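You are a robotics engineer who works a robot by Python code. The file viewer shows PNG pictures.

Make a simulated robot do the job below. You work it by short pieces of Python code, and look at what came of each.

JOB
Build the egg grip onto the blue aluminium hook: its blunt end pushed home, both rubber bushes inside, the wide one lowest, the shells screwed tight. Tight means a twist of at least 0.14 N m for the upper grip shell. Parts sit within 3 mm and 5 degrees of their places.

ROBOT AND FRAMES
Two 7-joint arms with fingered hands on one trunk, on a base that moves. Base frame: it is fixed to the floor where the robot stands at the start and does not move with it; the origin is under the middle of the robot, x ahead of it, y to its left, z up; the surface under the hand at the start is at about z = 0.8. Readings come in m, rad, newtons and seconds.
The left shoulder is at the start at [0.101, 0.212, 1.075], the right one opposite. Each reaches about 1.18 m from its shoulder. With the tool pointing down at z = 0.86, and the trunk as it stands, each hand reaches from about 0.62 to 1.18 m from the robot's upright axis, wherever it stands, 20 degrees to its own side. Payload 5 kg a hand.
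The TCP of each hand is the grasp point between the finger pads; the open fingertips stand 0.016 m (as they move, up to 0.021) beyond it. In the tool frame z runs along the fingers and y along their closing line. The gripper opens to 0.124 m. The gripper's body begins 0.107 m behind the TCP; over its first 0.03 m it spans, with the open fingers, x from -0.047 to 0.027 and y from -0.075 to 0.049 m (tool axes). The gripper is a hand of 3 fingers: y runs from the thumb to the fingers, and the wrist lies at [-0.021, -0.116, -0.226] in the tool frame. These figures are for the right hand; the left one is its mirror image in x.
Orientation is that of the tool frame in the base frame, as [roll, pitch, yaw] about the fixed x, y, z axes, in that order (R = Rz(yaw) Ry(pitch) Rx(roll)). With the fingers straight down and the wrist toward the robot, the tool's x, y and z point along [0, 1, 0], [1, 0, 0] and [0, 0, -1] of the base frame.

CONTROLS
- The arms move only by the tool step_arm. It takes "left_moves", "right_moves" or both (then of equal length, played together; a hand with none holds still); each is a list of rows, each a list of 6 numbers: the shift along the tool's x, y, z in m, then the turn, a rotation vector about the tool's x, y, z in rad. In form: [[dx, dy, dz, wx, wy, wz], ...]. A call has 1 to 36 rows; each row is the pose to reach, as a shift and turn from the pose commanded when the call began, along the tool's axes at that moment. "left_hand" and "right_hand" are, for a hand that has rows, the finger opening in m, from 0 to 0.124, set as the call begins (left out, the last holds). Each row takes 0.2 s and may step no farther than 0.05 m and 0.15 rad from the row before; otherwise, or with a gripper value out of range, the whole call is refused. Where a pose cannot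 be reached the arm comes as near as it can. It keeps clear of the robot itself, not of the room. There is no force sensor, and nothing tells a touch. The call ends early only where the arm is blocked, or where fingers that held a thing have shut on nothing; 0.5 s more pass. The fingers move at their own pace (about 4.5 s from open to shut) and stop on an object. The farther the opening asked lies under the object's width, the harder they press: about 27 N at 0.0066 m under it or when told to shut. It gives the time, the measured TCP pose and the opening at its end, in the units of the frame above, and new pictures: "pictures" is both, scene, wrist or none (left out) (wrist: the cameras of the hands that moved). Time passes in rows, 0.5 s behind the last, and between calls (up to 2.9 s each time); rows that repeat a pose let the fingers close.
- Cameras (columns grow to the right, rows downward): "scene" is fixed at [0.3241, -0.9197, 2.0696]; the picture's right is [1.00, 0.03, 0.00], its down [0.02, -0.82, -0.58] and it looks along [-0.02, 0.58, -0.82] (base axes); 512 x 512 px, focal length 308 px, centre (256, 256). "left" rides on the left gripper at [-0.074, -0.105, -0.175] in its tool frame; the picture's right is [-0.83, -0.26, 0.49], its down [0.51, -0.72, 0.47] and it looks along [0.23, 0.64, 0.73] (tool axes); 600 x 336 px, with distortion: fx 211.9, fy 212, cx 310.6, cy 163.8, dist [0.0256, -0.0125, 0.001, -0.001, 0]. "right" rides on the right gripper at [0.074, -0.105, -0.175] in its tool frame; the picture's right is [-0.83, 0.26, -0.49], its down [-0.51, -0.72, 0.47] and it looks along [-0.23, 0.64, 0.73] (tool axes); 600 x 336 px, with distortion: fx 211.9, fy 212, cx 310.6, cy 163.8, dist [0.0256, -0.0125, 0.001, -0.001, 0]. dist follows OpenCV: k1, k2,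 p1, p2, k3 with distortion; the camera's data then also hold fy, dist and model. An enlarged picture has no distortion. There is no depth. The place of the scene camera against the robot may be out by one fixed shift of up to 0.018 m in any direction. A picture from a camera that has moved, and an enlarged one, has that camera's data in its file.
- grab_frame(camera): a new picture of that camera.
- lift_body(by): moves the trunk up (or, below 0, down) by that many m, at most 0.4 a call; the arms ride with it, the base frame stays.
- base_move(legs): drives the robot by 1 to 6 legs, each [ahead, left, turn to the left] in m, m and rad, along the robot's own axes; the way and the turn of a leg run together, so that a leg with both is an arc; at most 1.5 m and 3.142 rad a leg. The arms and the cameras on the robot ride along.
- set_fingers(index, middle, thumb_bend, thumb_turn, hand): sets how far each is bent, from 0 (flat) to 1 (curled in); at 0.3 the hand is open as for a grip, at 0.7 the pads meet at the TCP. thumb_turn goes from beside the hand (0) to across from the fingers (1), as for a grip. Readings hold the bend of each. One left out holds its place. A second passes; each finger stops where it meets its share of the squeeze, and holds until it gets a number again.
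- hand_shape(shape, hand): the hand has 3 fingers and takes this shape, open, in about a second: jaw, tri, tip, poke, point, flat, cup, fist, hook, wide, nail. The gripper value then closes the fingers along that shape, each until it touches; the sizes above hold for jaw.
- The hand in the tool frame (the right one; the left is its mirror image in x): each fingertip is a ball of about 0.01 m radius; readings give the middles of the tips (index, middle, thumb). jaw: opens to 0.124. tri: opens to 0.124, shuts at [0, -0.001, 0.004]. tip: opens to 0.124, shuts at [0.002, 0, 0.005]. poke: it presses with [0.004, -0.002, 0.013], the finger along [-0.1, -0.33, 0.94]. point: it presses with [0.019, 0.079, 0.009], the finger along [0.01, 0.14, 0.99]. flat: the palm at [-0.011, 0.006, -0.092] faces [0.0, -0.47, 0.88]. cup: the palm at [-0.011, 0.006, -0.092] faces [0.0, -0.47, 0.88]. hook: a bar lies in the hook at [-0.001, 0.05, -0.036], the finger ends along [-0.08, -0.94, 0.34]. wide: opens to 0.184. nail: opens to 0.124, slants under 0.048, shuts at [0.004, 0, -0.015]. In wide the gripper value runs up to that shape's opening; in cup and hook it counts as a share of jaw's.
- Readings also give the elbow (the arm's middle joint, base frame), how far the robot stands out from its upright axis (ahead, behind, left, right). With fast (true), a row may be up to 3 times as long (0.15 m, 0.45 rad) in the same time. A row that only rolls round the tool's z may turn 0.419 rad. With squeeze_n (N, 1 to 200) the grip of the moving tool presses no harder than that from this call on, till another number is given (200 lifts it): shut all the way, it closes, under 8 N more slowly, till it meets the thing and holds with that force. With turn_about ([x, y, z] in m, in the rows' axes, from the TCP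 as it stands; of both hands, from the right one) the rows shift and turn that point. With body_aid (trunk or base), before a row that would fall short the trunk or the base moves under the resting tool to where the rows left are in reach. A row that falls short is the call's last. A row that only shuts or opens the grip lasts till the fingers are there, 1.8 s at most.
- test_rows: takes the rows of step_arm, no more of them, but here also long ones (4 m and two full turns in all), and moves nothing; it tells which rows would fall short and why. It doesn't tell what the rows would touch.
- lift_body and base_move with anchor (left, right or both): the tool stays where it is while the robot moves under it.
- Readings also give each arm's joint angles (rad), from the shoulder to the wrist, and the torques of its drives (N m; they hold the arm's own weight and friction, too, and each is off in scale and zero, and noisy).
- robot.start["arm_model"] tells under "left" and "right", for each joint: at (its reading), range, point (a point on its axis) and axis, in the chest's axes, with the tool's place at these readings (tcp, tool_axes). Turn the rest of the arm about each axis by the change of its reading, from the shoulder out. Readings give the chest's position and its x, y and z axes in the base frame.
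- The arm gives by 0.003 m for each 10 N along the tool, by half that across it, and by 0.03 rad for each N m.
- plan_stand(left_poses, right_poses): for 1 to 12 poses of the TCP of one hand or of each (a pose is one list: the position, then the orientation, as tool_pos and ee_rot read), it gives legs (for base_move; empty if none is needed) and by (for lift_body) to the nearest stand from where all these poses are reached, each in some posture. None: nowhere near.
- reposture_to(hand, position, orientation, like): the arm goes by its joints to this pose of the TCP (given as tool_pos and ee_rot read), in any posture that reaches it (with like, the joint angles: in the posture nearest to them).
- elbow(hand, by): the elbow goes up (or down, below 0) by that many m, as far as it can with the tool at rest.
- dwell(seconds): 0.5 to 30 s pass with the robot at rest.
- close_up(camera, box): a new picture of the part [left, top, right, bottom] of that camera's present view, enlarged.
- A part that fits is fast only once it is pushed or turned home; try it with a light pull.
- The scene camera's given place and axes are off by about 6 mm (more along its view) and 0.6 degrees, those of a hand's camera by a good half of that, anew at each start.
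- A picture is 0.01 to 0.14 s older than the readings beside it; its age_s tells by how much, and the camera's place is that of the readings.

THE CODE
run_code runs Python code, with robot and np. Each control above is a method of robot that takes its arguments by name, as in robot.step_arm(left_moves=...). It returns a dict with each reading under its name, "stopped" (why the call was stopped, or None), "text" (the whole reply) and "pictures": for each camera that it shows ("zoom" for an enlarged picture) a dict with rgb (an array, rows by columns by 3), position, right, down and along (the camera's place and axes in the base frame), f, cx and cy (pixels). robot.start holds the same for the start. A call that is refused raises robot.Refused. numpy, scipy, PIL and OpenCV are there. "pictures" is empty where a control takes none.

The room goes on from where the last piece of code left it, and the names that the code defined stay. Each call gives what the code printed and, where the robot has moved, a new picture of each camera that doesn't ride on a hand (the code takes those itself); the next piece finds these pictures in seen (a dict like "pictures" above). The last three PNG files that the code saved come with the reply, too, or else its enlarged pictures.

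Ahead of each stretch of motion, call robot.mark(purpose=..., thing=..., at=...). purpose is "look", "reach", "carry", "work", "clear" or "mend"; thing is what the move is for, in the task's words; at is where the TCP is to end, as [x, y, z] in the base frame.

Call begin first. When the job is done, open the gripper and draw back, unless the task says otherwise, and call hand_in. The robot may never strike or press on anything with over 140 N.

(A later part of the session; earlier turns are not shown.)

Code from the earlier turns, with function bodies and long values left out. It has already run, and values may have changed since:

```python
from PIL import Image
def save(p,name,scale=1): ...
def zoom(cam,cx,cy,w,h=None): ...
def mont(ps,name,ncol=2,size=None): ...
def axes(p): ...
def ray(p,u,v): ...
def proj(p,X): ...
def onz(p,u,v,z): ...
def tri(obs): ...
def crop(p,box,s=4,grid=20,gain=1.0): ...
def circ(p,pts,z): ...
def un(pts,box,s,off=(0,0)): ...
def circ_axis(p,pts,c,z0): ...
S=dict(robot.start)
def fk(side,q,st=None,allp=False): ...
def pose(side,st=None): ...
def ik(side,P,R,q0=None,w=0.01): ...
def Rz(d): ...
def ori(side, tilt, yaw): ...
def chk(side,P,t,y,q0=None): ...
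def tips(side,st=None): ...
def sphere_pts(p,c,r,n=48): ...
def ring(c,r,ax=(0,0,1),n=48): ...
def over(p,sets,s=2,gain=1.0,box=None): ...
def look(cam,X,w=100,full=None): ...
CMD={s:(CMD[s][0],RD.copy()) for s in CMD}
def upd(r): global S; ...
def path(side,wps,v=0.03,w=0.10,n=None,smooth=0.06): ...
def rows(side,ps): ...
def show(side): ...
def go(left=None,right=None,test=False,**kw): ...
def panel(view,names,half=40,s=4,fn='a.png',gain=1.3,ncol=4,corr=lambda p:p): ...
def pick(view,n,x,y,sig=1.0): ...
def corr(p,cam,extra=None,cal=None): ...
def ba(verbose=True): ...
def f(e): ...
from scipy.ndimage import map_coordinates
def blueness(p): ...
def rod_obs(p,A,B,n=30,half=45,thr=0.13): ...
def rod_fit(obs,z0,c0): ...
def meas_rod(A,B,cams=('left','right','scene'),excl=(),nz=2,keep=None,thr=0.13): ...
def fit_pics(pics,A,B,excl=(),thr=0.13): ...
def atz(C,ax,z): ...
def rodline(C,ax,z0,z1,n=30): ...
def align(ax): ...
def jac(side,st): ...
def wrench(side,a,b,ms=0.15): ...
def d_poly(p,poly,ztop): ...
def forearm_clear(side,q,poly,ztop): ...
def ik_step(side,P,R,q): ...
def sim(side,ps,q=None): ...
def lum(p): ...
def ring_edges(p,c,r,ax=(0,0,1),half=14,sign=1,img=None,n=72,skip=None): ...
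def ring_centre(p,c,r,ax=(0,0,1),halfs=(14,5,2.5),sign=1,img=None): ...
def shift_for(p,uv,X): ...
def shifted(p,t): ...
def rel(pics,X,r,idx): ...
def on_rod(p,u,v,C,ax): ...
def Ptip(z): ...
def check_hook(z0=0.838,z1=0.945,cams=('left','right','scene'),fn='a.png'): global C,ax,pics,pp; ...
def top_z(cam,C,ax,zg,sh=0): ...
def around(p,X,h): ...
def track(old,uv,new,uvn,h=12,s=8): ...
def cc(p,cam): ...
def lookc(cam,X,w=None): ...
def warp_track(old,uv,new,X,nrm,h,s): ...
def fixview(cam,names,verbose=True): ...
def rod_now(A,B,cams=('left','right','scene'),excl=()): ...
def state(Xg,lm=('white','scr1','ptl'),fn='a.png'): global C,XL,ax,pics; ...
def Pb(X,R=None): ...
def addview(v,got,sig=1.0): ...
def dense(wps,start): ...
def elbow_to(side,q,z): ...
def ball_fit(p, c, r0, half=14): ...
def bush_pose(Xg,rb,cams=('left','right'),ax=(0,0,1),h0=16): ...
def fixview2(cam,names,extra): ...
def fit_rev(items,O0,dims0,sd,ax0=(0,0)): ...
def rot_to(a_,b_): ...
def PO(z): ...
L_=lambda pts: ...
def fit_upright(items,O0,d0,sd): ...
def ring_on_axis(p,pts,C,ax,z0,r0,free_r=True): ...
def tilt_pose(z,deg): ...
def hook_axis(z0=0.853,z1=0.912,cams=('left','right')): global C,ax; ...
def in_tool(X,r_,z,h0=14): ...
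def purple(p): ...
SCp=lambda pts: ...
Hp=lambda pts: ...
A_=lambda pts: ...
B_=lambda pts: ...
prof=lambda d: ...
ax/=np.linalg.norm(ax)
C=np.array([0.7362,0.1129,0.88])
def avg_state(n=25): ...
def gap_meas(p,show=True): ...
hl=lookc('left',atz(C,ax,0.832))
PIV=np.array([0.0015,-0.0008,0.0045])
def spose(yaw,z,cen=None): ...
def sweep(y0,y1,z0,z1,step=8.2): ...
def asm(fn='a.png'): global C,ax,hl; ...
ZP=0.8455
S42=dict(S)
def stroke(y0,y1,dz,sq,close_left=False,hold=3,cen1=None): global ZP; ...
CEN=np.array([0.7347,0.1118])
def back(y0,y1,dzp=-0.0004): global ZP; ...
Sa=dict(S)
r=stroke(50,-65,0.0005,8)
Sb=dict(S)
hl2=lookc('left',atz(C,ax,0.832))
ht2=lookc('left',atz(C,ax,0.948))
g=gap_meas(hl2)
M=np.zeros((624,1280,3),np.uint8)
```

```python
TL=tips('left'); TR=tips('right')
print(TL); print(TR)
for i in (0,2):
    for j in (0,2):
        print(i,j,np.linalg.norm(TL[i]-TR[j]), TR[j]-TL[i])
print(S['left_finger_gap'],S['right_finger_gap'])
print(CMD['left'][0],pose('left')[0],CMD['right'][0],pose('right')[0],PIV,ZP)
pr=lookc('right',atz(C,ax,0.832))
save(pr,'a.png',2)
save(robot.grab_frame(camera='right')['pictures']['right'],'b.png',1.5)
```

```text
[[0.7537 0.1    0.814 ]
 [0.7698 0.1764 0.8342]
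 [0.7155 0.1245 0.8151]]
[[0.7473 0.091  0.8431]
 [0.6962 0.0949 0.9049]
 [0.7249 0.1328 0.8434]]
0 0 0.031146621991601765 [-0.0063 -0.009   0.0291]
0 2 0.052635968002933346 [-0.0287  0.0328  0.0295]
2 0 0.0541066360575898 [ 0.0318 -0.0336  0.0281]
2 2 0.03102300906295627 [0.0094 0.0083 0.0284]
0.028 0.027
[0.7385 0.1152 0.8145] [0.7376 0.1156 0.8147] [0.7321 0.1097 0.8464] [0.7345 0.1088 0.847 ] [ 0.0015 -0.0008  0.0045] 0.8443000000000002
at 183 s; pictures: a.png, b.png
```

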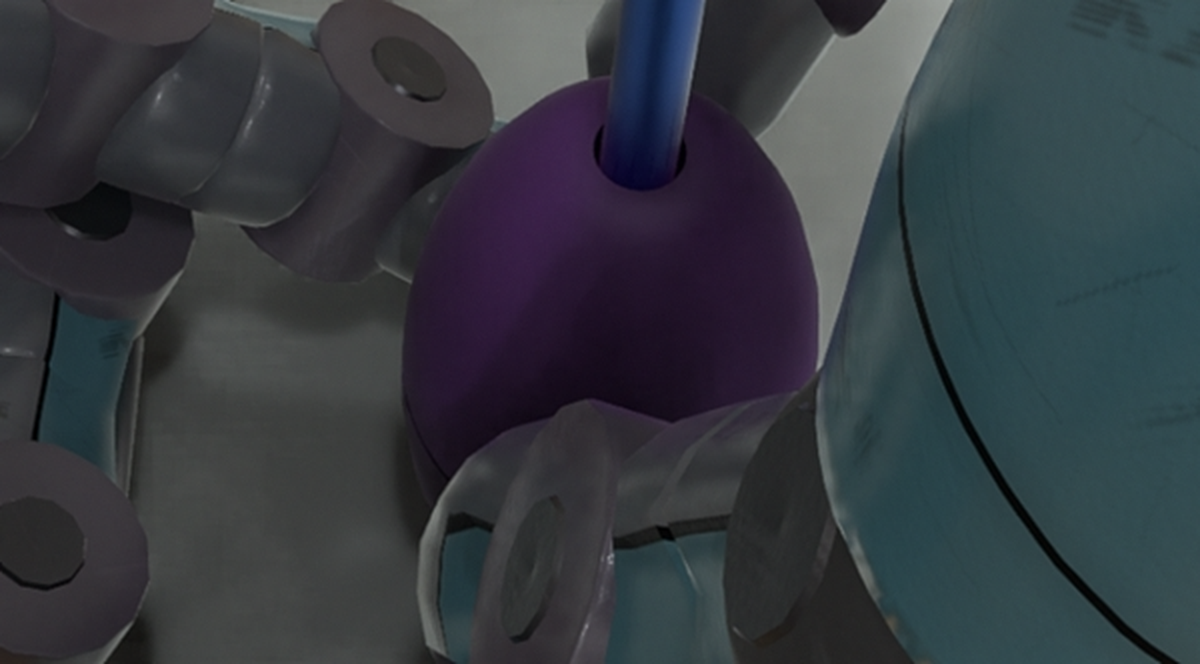

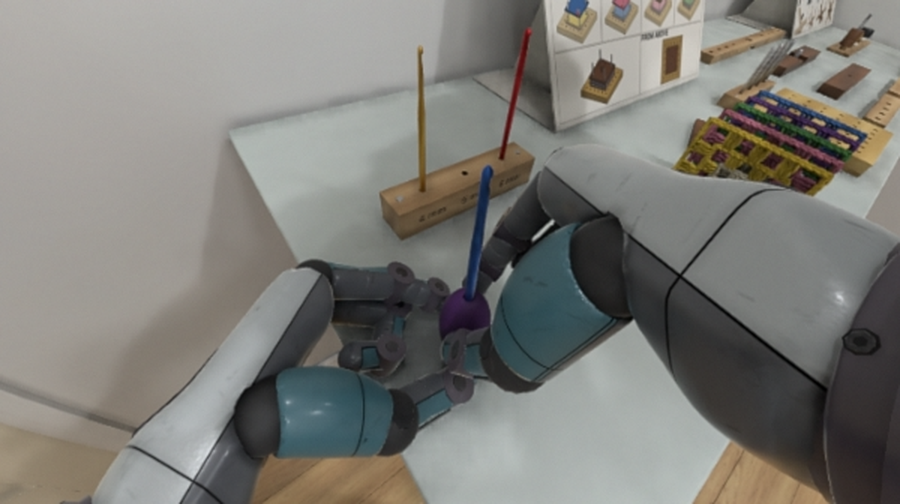

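```python
PLc,RLc=CMD['left']; PRc,RRc=CMD['right']
robot.mark(purpose='mend',thing='lower grip shell',at=(PRc-[0,0,0.0042]).tolist())
r=go(left=[(PLc-[0,0,0.0012],RLc),(PLc-[0,0,0.002],RLc)],right=[(PRc-[0,0,0.0018],RRc),(PRc-[0,0,0.0042],RRc)],left_hand=0.040)
hl2=lookc('left',atz(C,ax,0.828)); g=gap_meas(hl2)
M=np.zeros((624,1280,3),np.uint8)
M[:624,:640]=crop(hl2,(140,20,460,332),2,20,2.0); M[:480,640:920]=g
Image.fromarray(M).save('a.png')
save(robot.grab_frame(camera='left')['pictures']['left'],'b.png',1.5)
save(robot.grab_frame(camera='right')['pictures']['right'],'c.png',1.5)
```

```text
left pos [0.7372 0.1145 0.8137] err mm [-1.3 -0.7  1.2] rot err [0.0042 0.0023 0.0031] gap 0.0326 
  tips [[-0.0007, 0.025, 0.0043], [0.0115, -0.0024, -0.0705], [-0.0013, -0.0268, 0.0031]] bend [0.59, 1.0, 0.59, 1.0] 
  q [1.401, 0.857, -0.784, 1.634, 2.117, -0.972, 0.157] tau [36.69, 15.83, 17.05, 9.05, 1.72, 0.27, -0.23] elbow [0.3487, 0.5566, 0.8507] chest [0.0847, 0.001, 1.0849]
right pos [0.7343 0.1085 0.844 ] err mm [ 2.2 -1.2  1.8] rot err [0.0003 0.0005 0.0009] gap 0.027 
  tips [[0.0021, 0.0216, 0.0052], [-0.0124, -0.0037, -0.0696], [-0.0002, -0.0258, 0.0039]] bend [0.62, 1.0, 0.61, 1.0] 
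  q [2.47, 0.157, -1.906, 1.852, -1.974, 1.731, -0.182] tau [33.66, 3.06, 10.96, -1.07, -0.65, 0.46, 0.14] elbow [0.5666, -0.2548, 1.1804] chest [0.0847, 0.001, 1.0849]
t 183.6 rows 2
edges [(0.8183, 0.8), (0.8194, 1.5), (0.8221, 0.8), (0.8229, -0.5), (0.8267, 0.6), (0.8274, -1.0), (0.8282, 1.4), (0.8384, -0.4)]
at 184 s; pictures: scene, a.png, b.png, c.png
```

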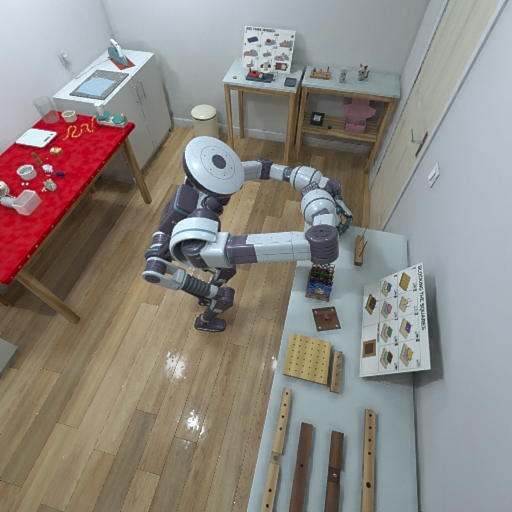

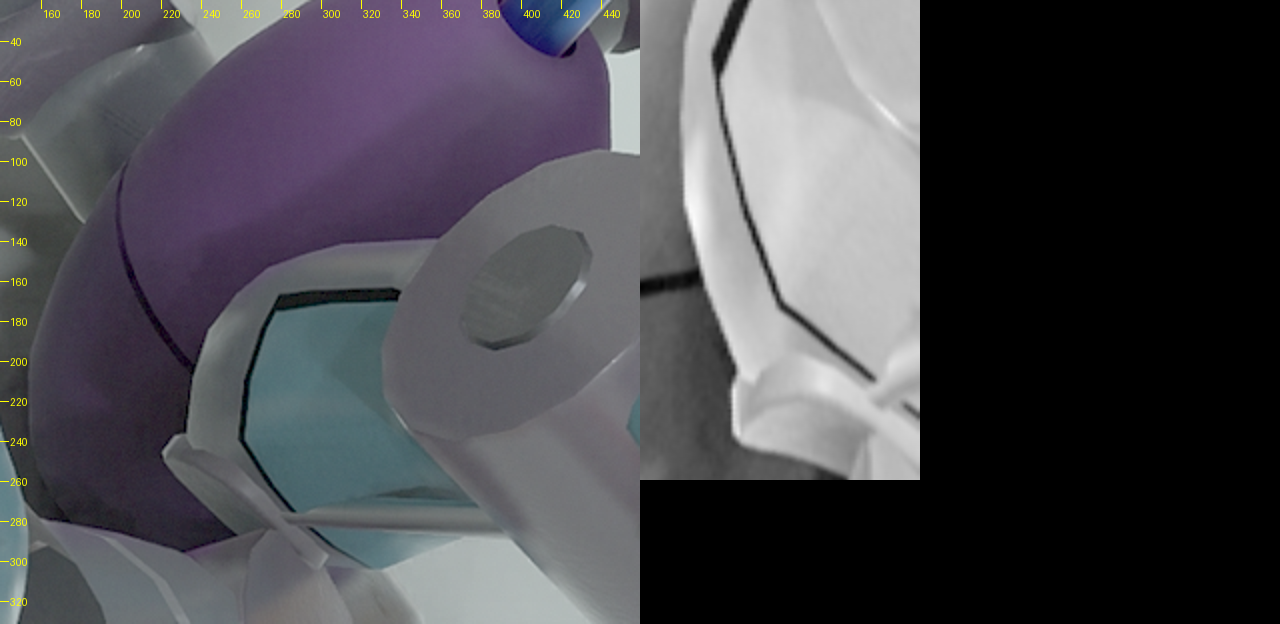

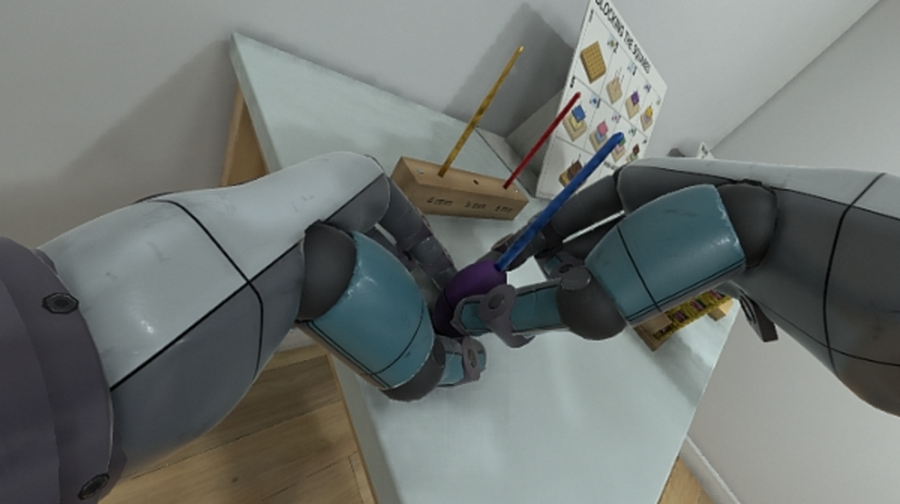

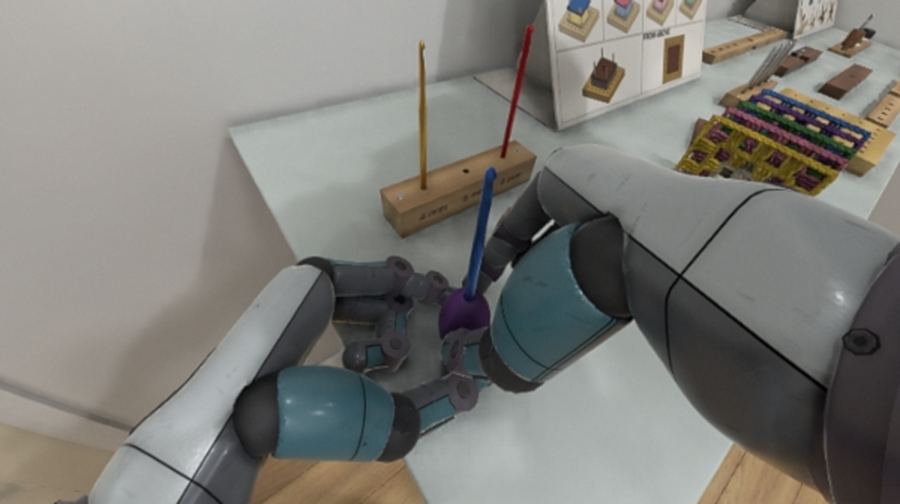

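```python
Pc,Rc=CMD['right']; c0=(Pc+Rc@PIV)[:2]; z0=(Pc+Rc@PIV)[2]; c1=CEN+[-0.0015,0.001]
y0,y1=-65,50
n=int(np.ceil(abs(y1-y0)/8.2))+1; v=np.ones(n); v[0]=v[-1]=0.5; s=np.cumsum(v)/v.sum()
ps=[spose(y0,z0-0.0008,c0)]*2+[spose(y0+(y1-y0)*u,z0+(ZP-z0)*min(1,u*2),c0+(c1-c0)*u) for u in s]
PLc,RLc=CMD['left']; PLn=PLc+[-0.0002,0,0.0042]
pl=[(PLc,RLc)]*2+[(PLc+(PLn-PLc)*np.clip((u-0.3)/0.6,0,1),RLc) for u in s]
robot.mark(purpose='work',thing='upper grip shell',at=ps[-1][0].tolist())
r=go(right=ps,left=pl,right_hand=0.042,left_hand=0.040)
asm()
```

```text
left pos [0.737  0.117  0.8157] err mm [-1.3  1.8 -1. ] rot err [0.0033 0.0008 0.0027] gap 0.0402 
  tips [[-0.0012, 0.0294, 0.0046], [0.0129, -0.004, -0.0574], [0.0005, -0.0307, 0.0046]] bend [0.56, 0.93, 0.57, 1.0] 
  q [1.407, 0.86, -0.78, 1.642, 2.115, -0.972, 0.166] tau [36.31, 15.23, 16.34, 8.18, 1.62, 0.25, -0.23] elbow [0.35, 0.5567, 0.8491] chest [0.0871, 0.0004, 1.0819]
right pos [0.7364 0.1097 0.8475] err mm [ 0.2 -1.6 -0.2] rot err [ 0.0029 -0.0002 -0.0026] gap 0.042 
  tips [[0.0008, 0.0309, 0.0052], [-0.0128, -0.0042, -0.0574], [-0.0002, -0.0324, 0.0035]] bend [0.56, 0.93, 0.57, 1.0] 
  q [2.361, 0.538, -1.827, 1.681, -1.161, 0.654, -2.92] tau [37.78, 0.52, 13.79, 0.38, 0.6, -1.07, 0.18] elbow [0.5301, -0.4257, 1.1225] chest [0.0871, 0.0004, 1.0819]
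t 188.8 rows 18
axis [0.7369 0.1113 0.88  ] [0.0013 0.001  1.    ] [17, 16, 20, 18] sd 0.02
 axis in right tool [-0.001   0.0015  0.0037] pads z 0.8437  shell in left tool [-0.0007  0.0027  0.0053] shell xy [0.7368 0.1113]
edges [(0.8255, -4.4), (0.8263, 4.4)]
at 189 s; pictures: scene, a.png, b.png
```

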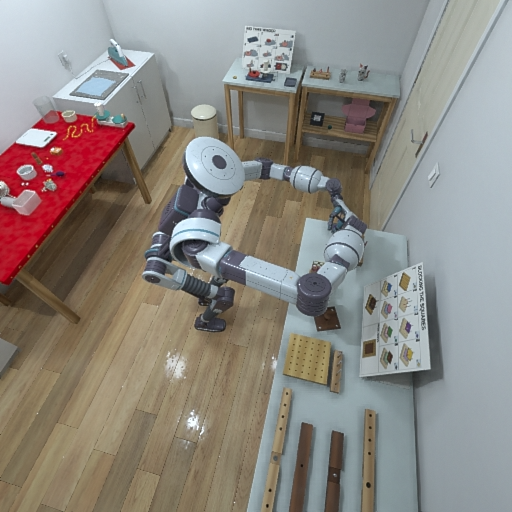

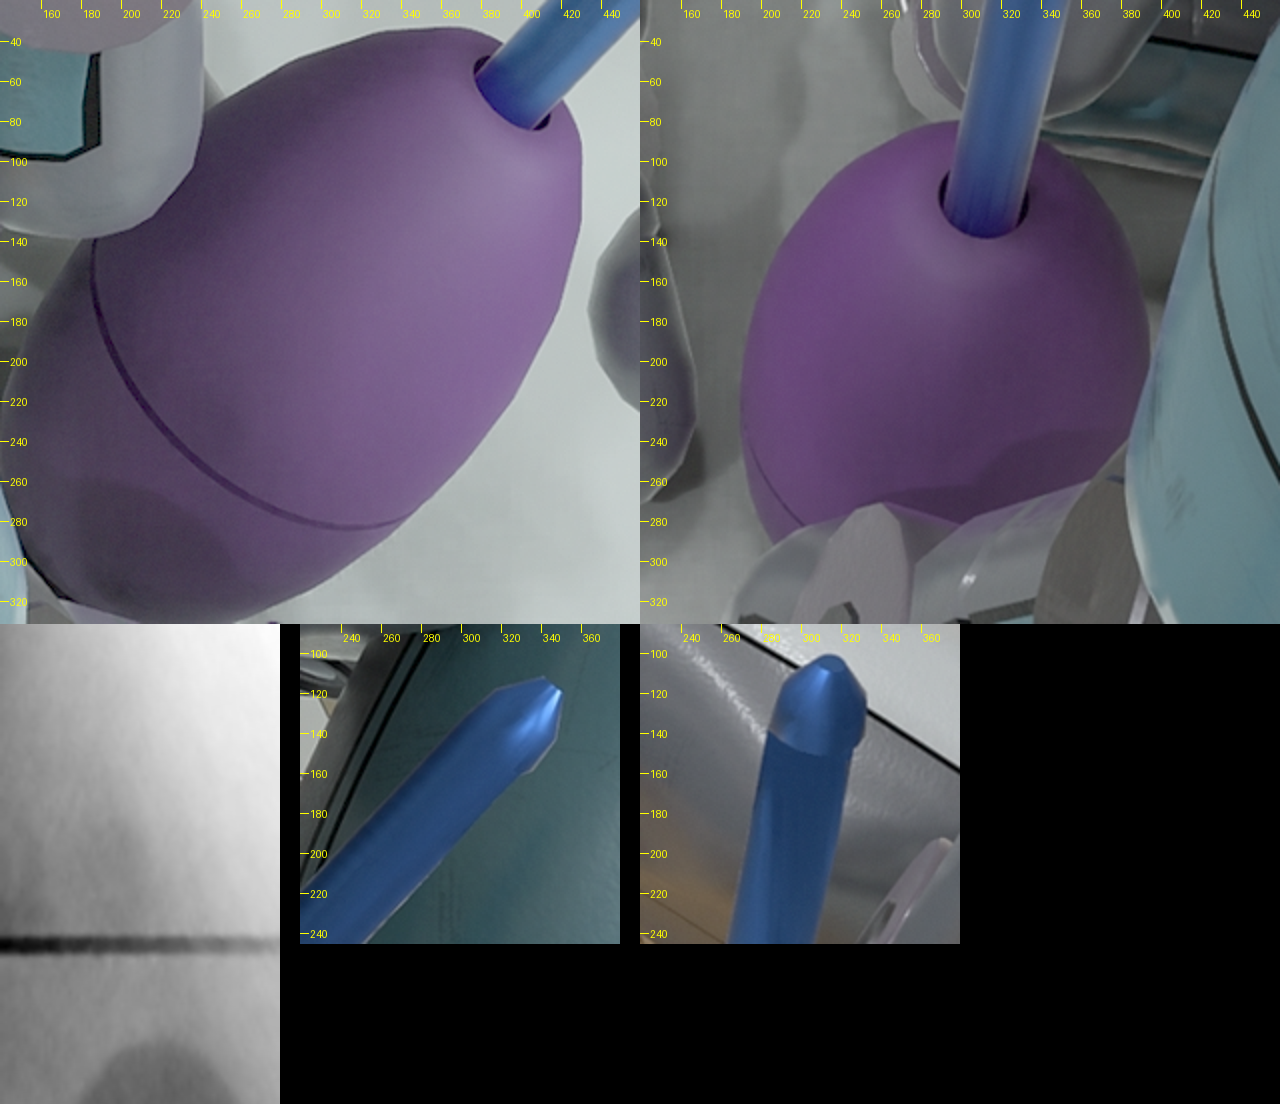

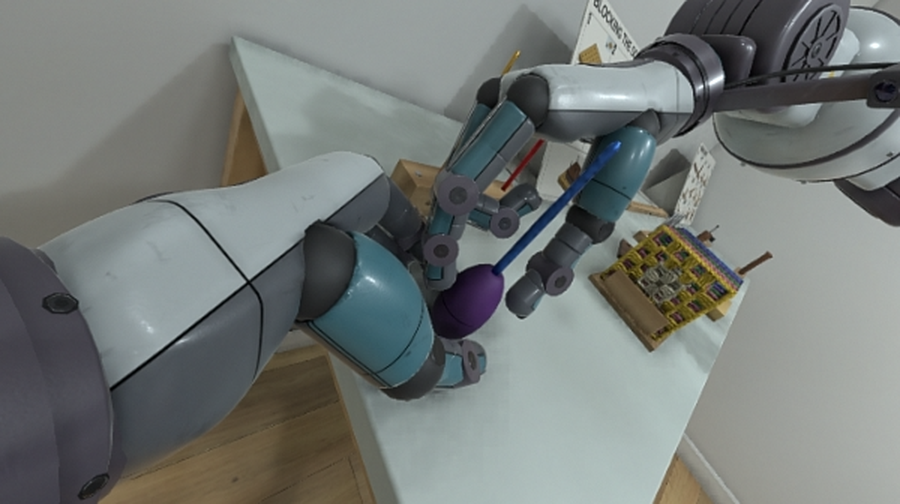

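```python
def stroke2(y0,y1,dz,sq,PLn=None,hold=3,step=8.2,close=True):
    P,R=pose('right'); Pc,Rc=CMD['right']; zp=(P+R@PIV)[2]
    e=(atz(C,ax,zp)-(P+R@PIV))[:2]; e=np.clip(e,-0.004,0.004)*0.85; c0=(Pc+Rc@PIV)[:2]+e; c1=CEN
    ps=[spose(y0,ZP,c0)]*hold
    n=int(np.ceil(abs(y1-y0)/step))+1; v=np.ones(n); v[0]=v[-1]=0.5; s=np.cumsum(v)/v.sum()
    ps+=[spose(y0+(y1-y0)*u,ZP-0.0008*min(1,u*6)-dz*u,c0+(c1-c0)*min(1,u*3)) for u in s]
    robot.mark(purpose='work',thing='upper grip shell',at=ps[-1][0].tolist())
    L=[(CMD['left'][0] if PLn is None else PLn,CMD['left'][1])]
    return go(right=ps,right_hand=0.0,squeeze_n=sq,left=L,left_hand=0.0)
S_free=dict(S)
PLc,RLc=CMD['left']; PLn=PLc+RLc@np.array([0,0.0018,0.0006]); PLn[2]=PLc[2]
CEN=np.array([0.7355,0.1114])
r=stroke2(50,-65,0.0005,12,PLn)
Sb2=dict(S)
print('left wrench vs free',wrench('left',S_free,Sb2))
print('right wrench vs previous stroke end',wrench('right',Sb,Sb2))
def endlook():
    global hl2,ht2,hrt2
    hl2=lookc('left',atz(C,ax,0.828)); ht2=lookc('left',atz(C,ax,0.95)); hrt2=lookc('right',atz(C,ax,0.95))
    g=gap_meas(hl2)
    M=np.zeros((640,1280,3),np.uint8)
    M[:624,:640]=crop(hl2,(140,20,460,332),2,20,2.0); M[:480,640:920]=g; M[:320,940:1260]=crop(ht2,(220,86,380,246),2,20,1.3); M[320:,940:1260]=crop(hrt2,(220,86,380,246),2,20,1.3)
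    Image.fromarray(M).save('a.png')
    save(robot.grab_frame(camera='left')['pictures']['left'],'b.png',1.5)
endlook()
```

```text
left pos [0.7382 0.1139 0.8164] err mm [-1.4  0.  -0.3] rot err [0.0042 0.0023 0.0031] gap 0.0292 
  tips [[-0.0004, 0.0238, 0.0049], [0.0115, -0.0033, -0.0708], [0.0007, -0.0247, 0.0025]] bend [0.6, 1.0, 0.6, 1.0] 
  q [1.412, 0.857, -0.782, 1.639, 2.114, -0.974, 0.171] tau [37.91, 15.64, 16.59, 8.81, 1.85, 0.06, -0.14] elbow [0.3509, 0.5545, 0.849] chest [0.0859, -0.0009, 1.0812]
right pos [0.7337 0.1104 0.8465] err mm [0.8 1.1 0.1] rot err [ 0.0002 -0.0039 -0.002 ] gap 0.0263 
  tips [[0.002, 0.0209, 0.0055], [-0.0119, -0.0023, -0.0707], [-0.0006, -0.0237, 0.0042]] bend [0.62, 1.0, 0.62, 1.0] 
  q [2.498, 0.155, -1.916, 1.857, -1.955, 1.719, -0.175] tau [34.65, 4.02, 11.11, -3.12, -0.6, 0.8, 0.17] elbow [0.5646, -0.2515, 1.1886] chest [0.0859, -0.0009, 1.0812]
t 193.0 rows 19
left wrench vs free (array([ 0.99, -0.62, -1.55, -0.11, -0.02,  0.01]), array([0.65, 0.75, 0.52, 0.13, 0.09, 0.14]))
right wrench vs previous stroke end (array([-0.53,  0.29,  0.45,  0.03, -0.12,  0.15]), array([0.7 , 0.61, 0.75, 0.12, 0.12, 0.11]))
edges [(0.8242, 1.3), (0.827, -1.5), (0.8277, 0.9), (0.8312, 0.6), (0.832, 0.5)]
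at 193 s; pictures: scene, a.png, b.png
```

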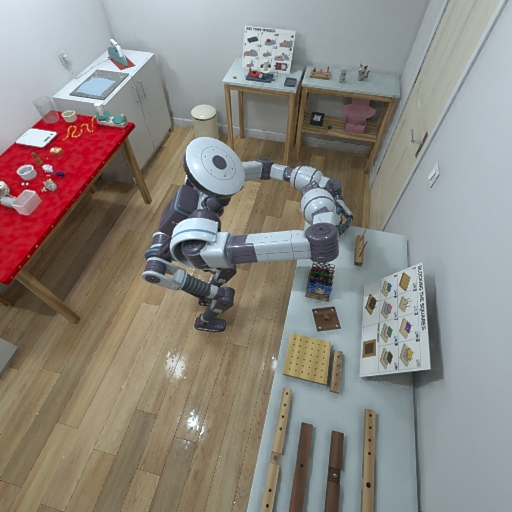

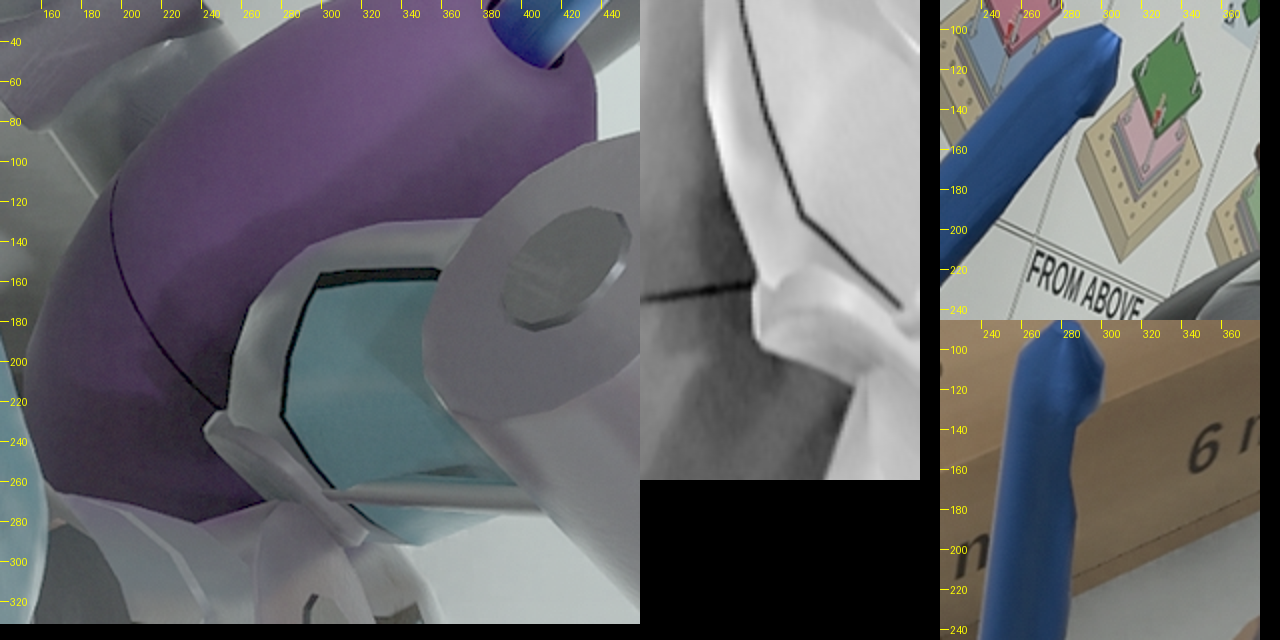

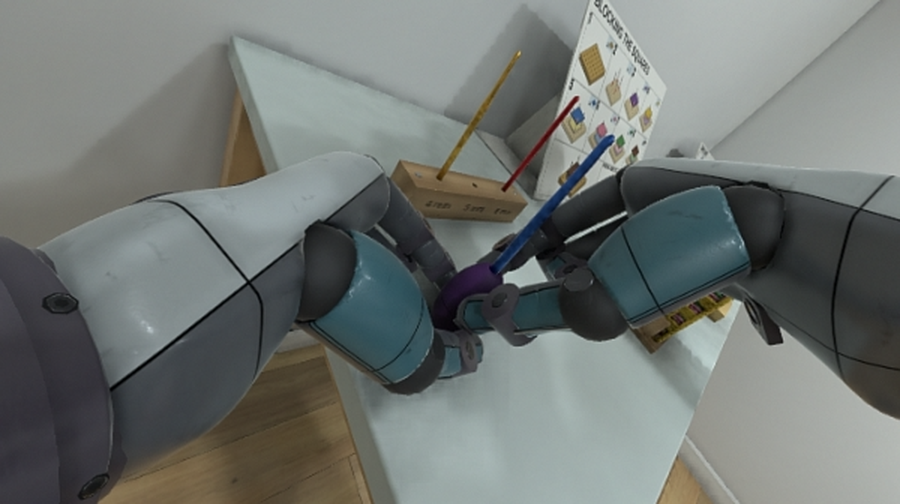

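```python
r=back(-65,50,-0.0005); asm()
```

```text
right pos [0.7381 0.1098 0.8456] err mm [ 1.1 -1.1 -1.6] rot err [ 0.0024 -0.005   0.0002] gap 0.0433 
  tips [[0.0014, 0.0303, 0.005], [-0.013, -0.0052, -0.0558], [0.0, -0.0323, 0.0027]] bend [0.56, 0.93, 0.56, 1.0] 
  q [2.382, 0.534, -1.857, 1.681, -1.136, 0.634, -2.937] tau [37.44, -1.29, 14.4, -0.02, 0.41, -1.13, 0.05] elbow [0.5304, -0.4274, 1.1313] chest [0.0856, -0.0008, 1.0814]
t 198.3 rows 18
axis [0.7377 0.114  0.88  ] [0.0114 0.0224 0.9997] [17, 15, 19, 19] sd 0.02
 axis in right tool [0.0012 0.002  0.0041] pads z 0.8424  shell in left tool [-0.0008  0.0001  0.0015] shell xy [0.737  0.1125]
edges [(0.828, -4.2), (0.8285, 5.4)]
at 198 s; pictures: scene, a.png, b.png
```

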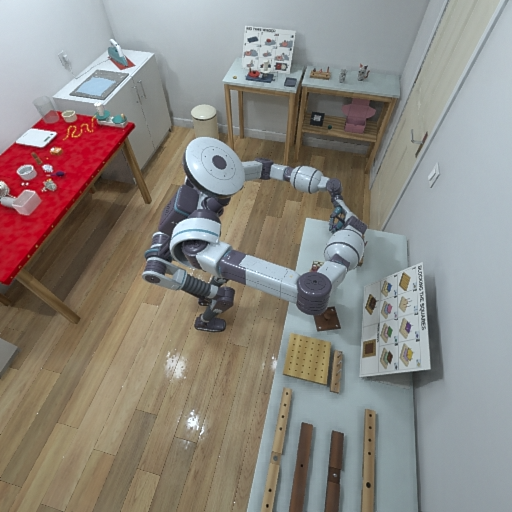

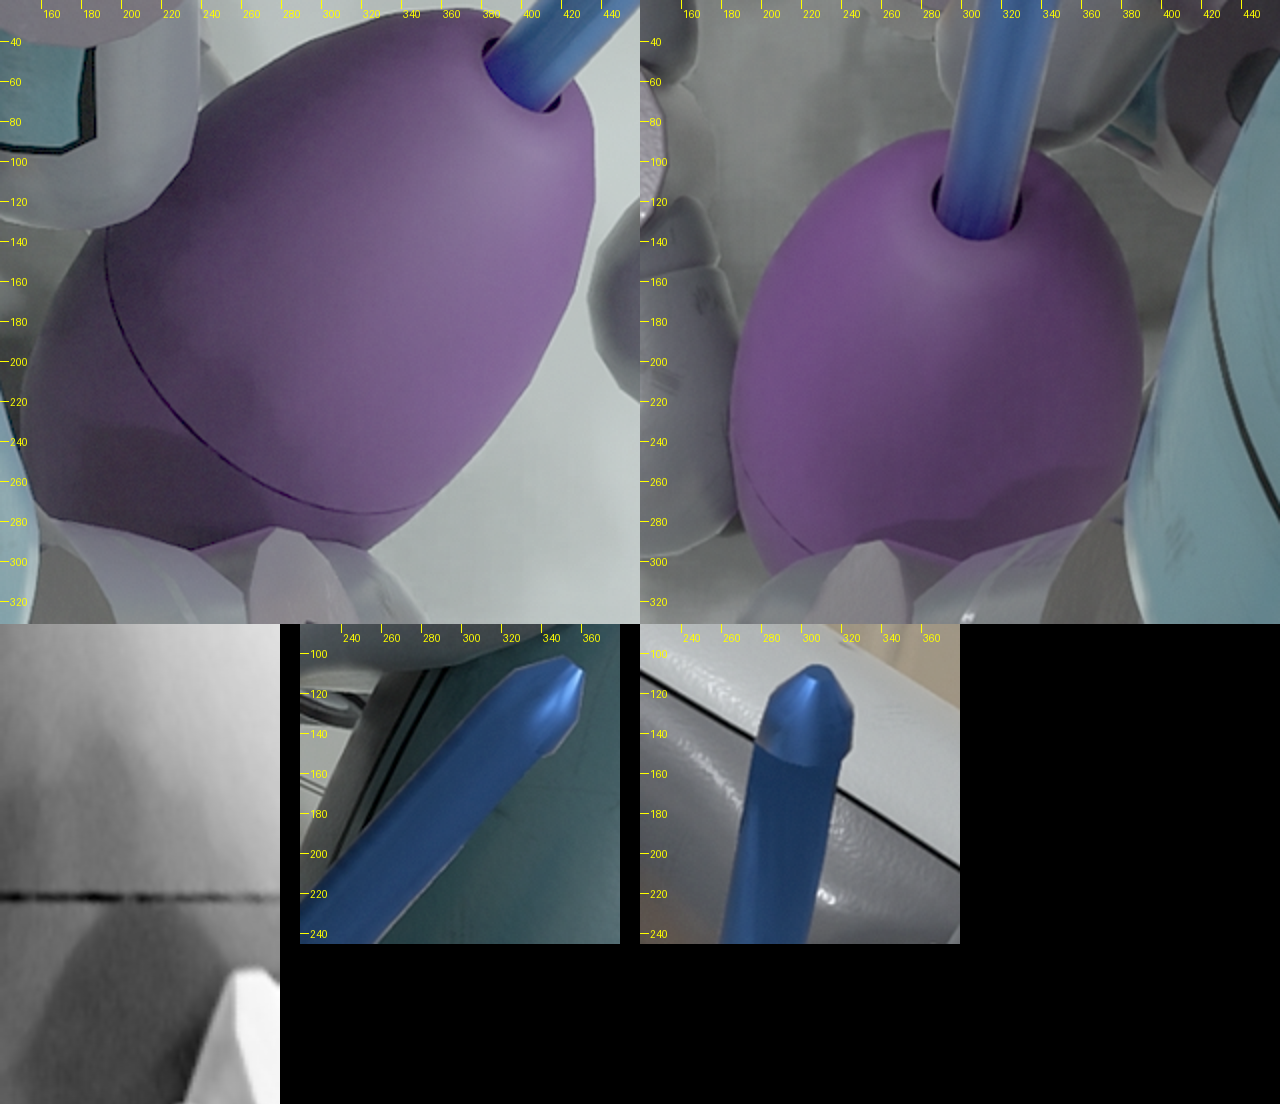

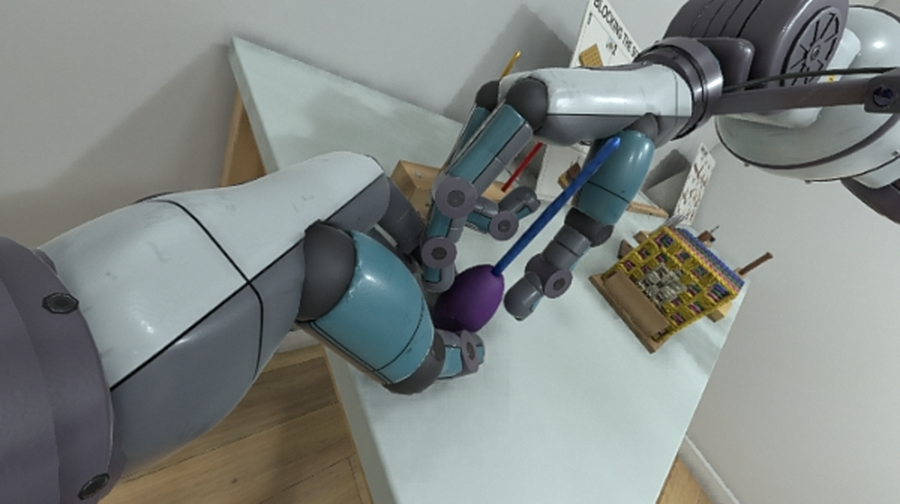

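```python
S_pre=dict(S); hl_pre=hl; ht_pre=lookc('left',atz(C,ax,0.95))
CEN=np.array([0.7362,0.1120]); ZP=0.8445
r=stroke2(50,-25,0.0003,20,None,hold=4)
S_t1=dict(S)
print('left wrench vs pre',wrench('left',S_pre,S_t1))
endlook()
save(robot.grab_frame(camera='right')['pictures']['right'],'c.png',1.5)
```

```text
left pos [0.738  0.1138 0.8164] err mm [-1.6 -0.1 -0.3] rot err [0.0042 0.0023 0.0011] gap 0.0286 
  tips [[-0.0011, 0.0238, 0.0048], [0.012, -0.0031, -0.0716], [0.0, -0.0248, 0.0032]] bend [0.6, 1.0, 0.61, 1.0] 
  q [1.408, 0.855, -0.782, 1.637, 2.114, -0.974, 0.166] tau [37.69, 15.36, 17.48, 8.89, 2.06, 0.49, -0.05] elbow [0.3496, 0.5557, 0.8488] chest [0.0859, 0.001, 1.084]
right pos [0.7363 0.1091 0.8484] err mm [0.8 0.4 1.6] rot err [ 0.0022 -0.0016 -0.0007] gap 0.0264 
  tips [[0.0018, 0.0215, 0.0046], [-0.0122, -0.0038, -0.0706], [-0.0008, -0.0246, 0.0031]] bend [0.62, 1.0, 0.61, 1.0] 
  q [2.494, 0.394, -1.936, 2.023, -2.244, 1.272, -0.731] tau [32.31, 1.08, 11.13, -1.31, -0.7, 0.21, 0.05] elbow [0.5428, -0.3665, 1.1825] chest [0.0859, 0.001, 1.084]
t 201.8 rows 15
left wrench vs pre (array([ 0.18, -0.37, -1.63,  0.06,  0.01,  0.02]), array([0.65, 0.75, 0.52, 0.13, 0.09, 0.14]))
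edges [(0.8182, -0.8), (0.8252, -1.0), (0.8288, -1.3), (0.8292, 2.3)]
at 202 s; pictures: scene, a.png, b.png, c.png
```

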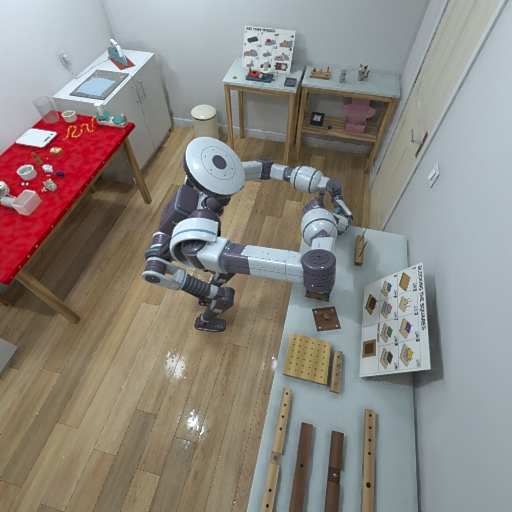

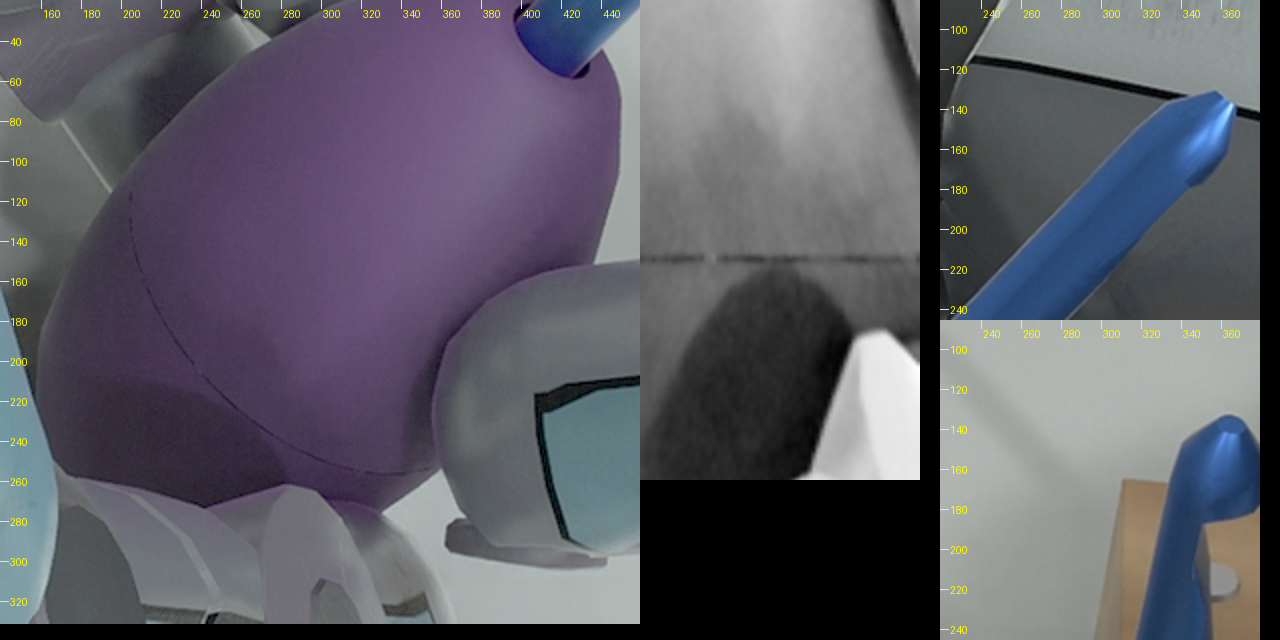

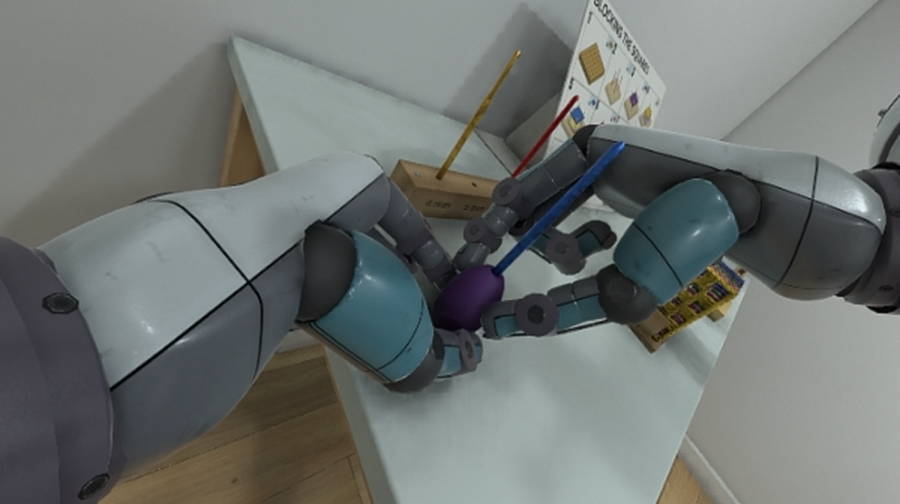

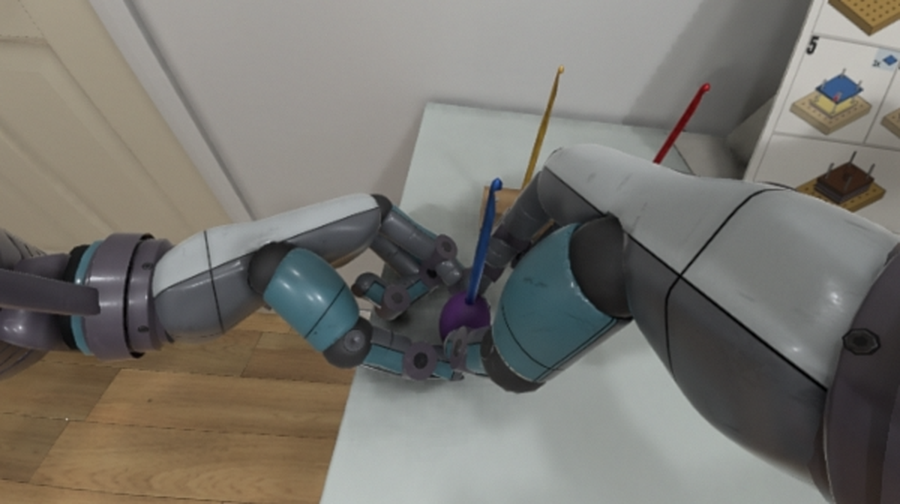

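```python
def axis_now():
    global C,ax
    for it in range(3):
        pics=[(cam,lookc(cam,atz(C,ax,z),130)) for cam in('left','right') for z in(0.885,0.93)] if it<2 else pics
        obs=[]; cnt=[]
        for cam,p in pics:
            o=[k for k in rod_obs(p,atz(C,ax,0.872),atz(C,ax,0.937),24,70 if it==0 else 35,thr=0.17) if 0.0038<k[2]<0.0066]; obs+=o; cnt.append(len(o))
        x,sd=rod_fit(obs,0.88,C)
        if np.hypot(x[2],x[3])<0.3: C=np.array([x[0],x[1],0.88]); ax=np.array([x[2],x[3],1]); ax/=np.linalg.norm(ax)
    P,R=pose('right'); PLm,RLm=pose('left'); TR=tips('right'); TL=tips('left')
    print('axis',C,ax,cnt,'sd',round(sd,2),'tilt',np.degrees(np.arccos(ax[2])))
    zp=(TR[0,2]+TR[2,2])/2; print(' axis in right tool',R.T@(atz(C,ax,zp)-P),'pads z',round(zp,4),' shell in left tool',RLm.T@(atz(C,ax,(TL[0,2]+TL[2,2])/2)-PLm),'shell xy',atz(C,ax,0.815)[:2])
C_pre,ax_pre=C.copy(),ax.copy()
axis_now()
def rectify(p,C,ax,z0=0.930,z1=0.962,w=0.007,res=0.00005):
    X=atz(C,ax,0.95); d=p['position']-X; e=np.cross(ax,d); e/=np.linalg.norm(e)
    zs=np.arange(z1,z0,-res); us=np.arange(-w,w,res); img=np.asarray(p['rgb']).astype(float)
    G=np.array([atz(C,ax,z) for z in zs])[:,None,:]+us[None,:,None]*e
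    U=proj(p,G.reshape(-1,3)); out=np.dstack([map_coordinates(img[...,k],[U[:,1],U[:,0]],order=1).reshape(len(zs),len(us)) for k in range(3)])
    print('view heading',round(np.degrees(np.arctan2(d[1],d[0])),1),'elev',round(np.degrees(np.arcsin(d[2]/np.linalg.norm(d))),1))
    return np.clip(out*1.4,0,255).astype(np.uint8)
H={'pre':rectify(ht_pre,C_pre,ax_pre)}
H['t1L']=rectify(lookc('left',atz(C,ax,0.948)),C,ax); H['t1R']=rectify(lookc('right',atz(C,ax,0.948)),C,ax)
Image.fromarray(np.hstack(list(H.values()))).save('a.png')
E1=lookc('left',np.array([0.737,0.1125,0.828]),160); save(E1,'b.png',2)
```

```text
axis [0.7376 0.1101 0.88  ] [-0.008  -0.0079  0.9999] [18, 15, 20, 18] sd 0.03 tilt 0.6466171673890888
 axis in right tool [0.0003 0.0008 0.0037] pads z 0.8451  shell in left tool [-0.0001  0.0016  0.0029] shell xy [0.7381 0.1106]
view heading 101.4 elev 4.1
view heading 100.2 elev 4.2
view heading 158.9 elev 38.7
at 202 s; pictures: a.png, b.png
```

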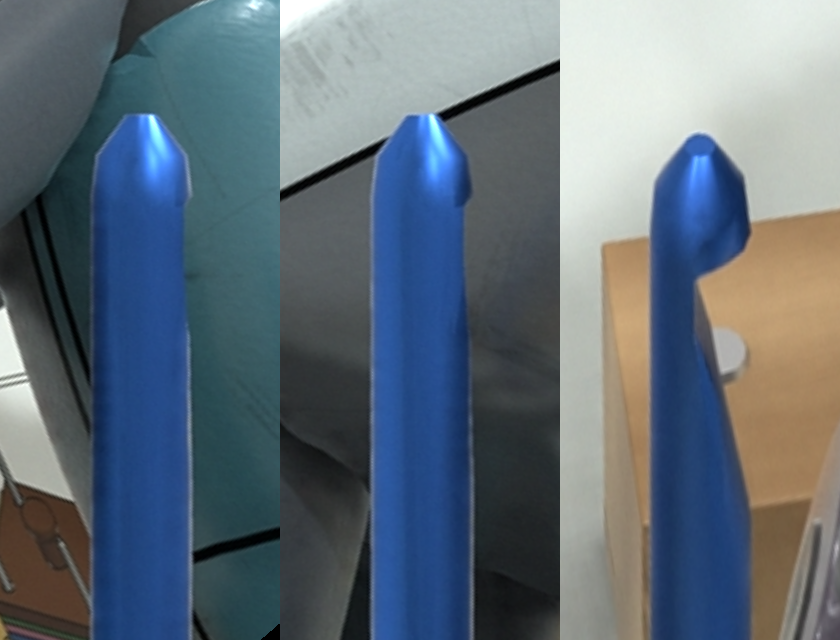

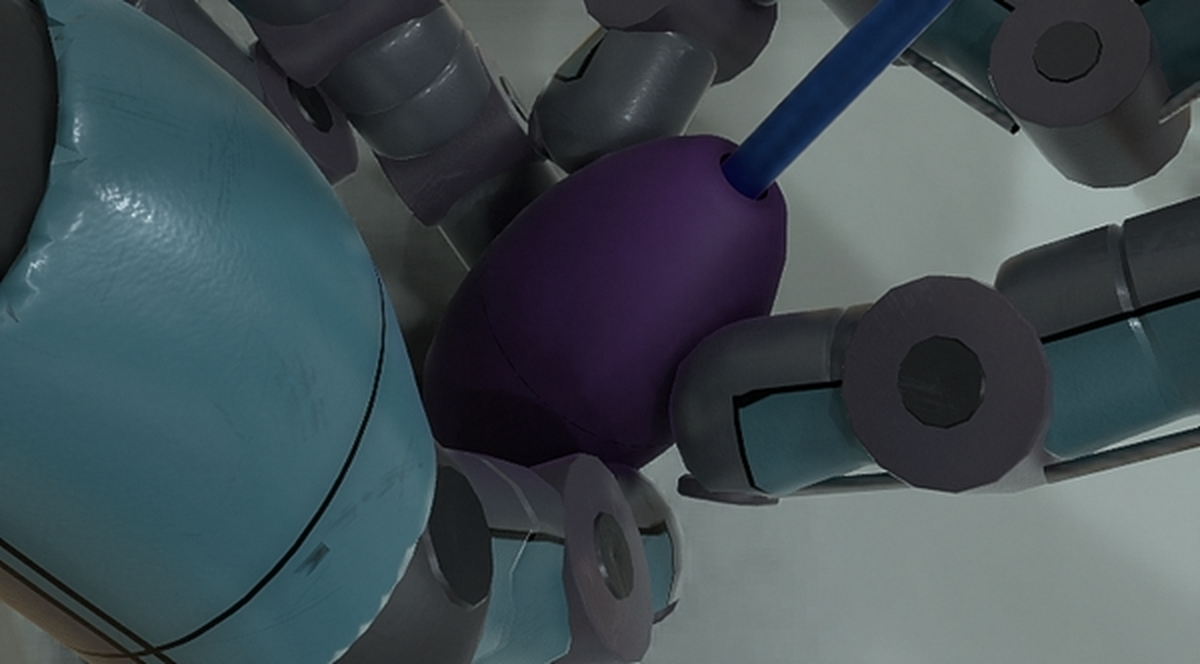

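```python
def turn_more(y0,y1,step=5,dz=0.0,sq=None):
    Pc,Rc=CMD['right']; c=(Pc+Rc@PIV)
    n=int(np.ceil(abs(y1-y0)/step))
    ps=[spose(y0+(y1-y0)*(k+1)/n,c[2]-dz*(k+1)/n,c[:2]) for k in range(n)]
    robot.mark(purpose='work',thing='upper grip shell',at=ps[-1][0].tolist())
    if sq: return go(right=ps,left=[CMD['left']],right_hand=0.0,left_hand=0.0,squeeze_n=sq)
    return go(right=ps)
r=turn_more(-25,-50,5,0.0003)
S_t2=dict(S)
print('left wrench vs pre',wrench('left',S_pre,S_t2))
axis_now()
H['t2L']=rectify(lookc('left',atz(C,ax,0.948)),C,ax); H['t2R']=rectify(lookc('right',atz(C,ax,0.948)),C,ax)
Image.fromarray(np.hstack([H[k] for k in('pre','t1L','t2L','t1R','t2R')])).save('a.png')
E2=lookc('left',np.array([0.737,0.1125,0.828]),160); save(E2,'b.png',2)
hl3=lookc('left',atz(C,ax,0.828)); g=gap_meas(hl3)
M=np.zeros((624,920,3),np.uint8); M[:624,:640]=crop(hl3,(140,20,460,332),2,20,2.0); M[:480,640:920]=g; Image.fromarray(M).save('c.png')
```

```text
right pos [0.7351 0.1083 0.8478] err mm [ 0.9 -1.   1.3] rot err [ 0.0074 -0.0038  0.0044] gap 0.0255 
  tips [[0.0016, 0.0201, 0.005], [-0.0122, -0.0038, -0.0706], [-0.0008, -0.0246, 0.0031]] bend [0.63, 1.0, 0.61, 1.0] 
  q [2.464, 0.257, -1.89, 1.948, -2.119, 1.606, -0.386] tau [33.42, 1.37, 10.87, -1.68, -0.2, 0.5, 0.04] elbow [0.5627, -0.2995, 1.1733] chest [0.0857, 0.0009, 1.0839]
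t 203.3 rows 5
left wrench vs pre (array([-0.37,  0.21, -4.11, -0.04,  0.01,  0.01]), array([0.65, 0.75, 0.52, 0.13, 0.09, 0.14]))
axis [0.7389 0.1084 0.88  ] [-0.0163 -0.0397  0.9991] [18, 15, 20, 18] sd 0.04 tilt 2.458903559815105
 axis in right tool [0.0025 0.0017 0.005 ] pads z 0.8443  shell in left tool [0.0007 0.0016 0.0019] shell xy [0.74  0.111]
view heading 100.0 elev 3.8
view heading 133.6 elev 37.7
edges [(0.8218, -1.0), (0.8232, 0.5), (0.8258, -1.5), (0.8263, 1.3), (0.8277, 0.4), (0.8281, 0.4), (0.8292, 0.4), (0.8315, 0.5), (0.8413, -0.5)]
at 203 s; pictures: scene, a.png, b.png, c.png
```

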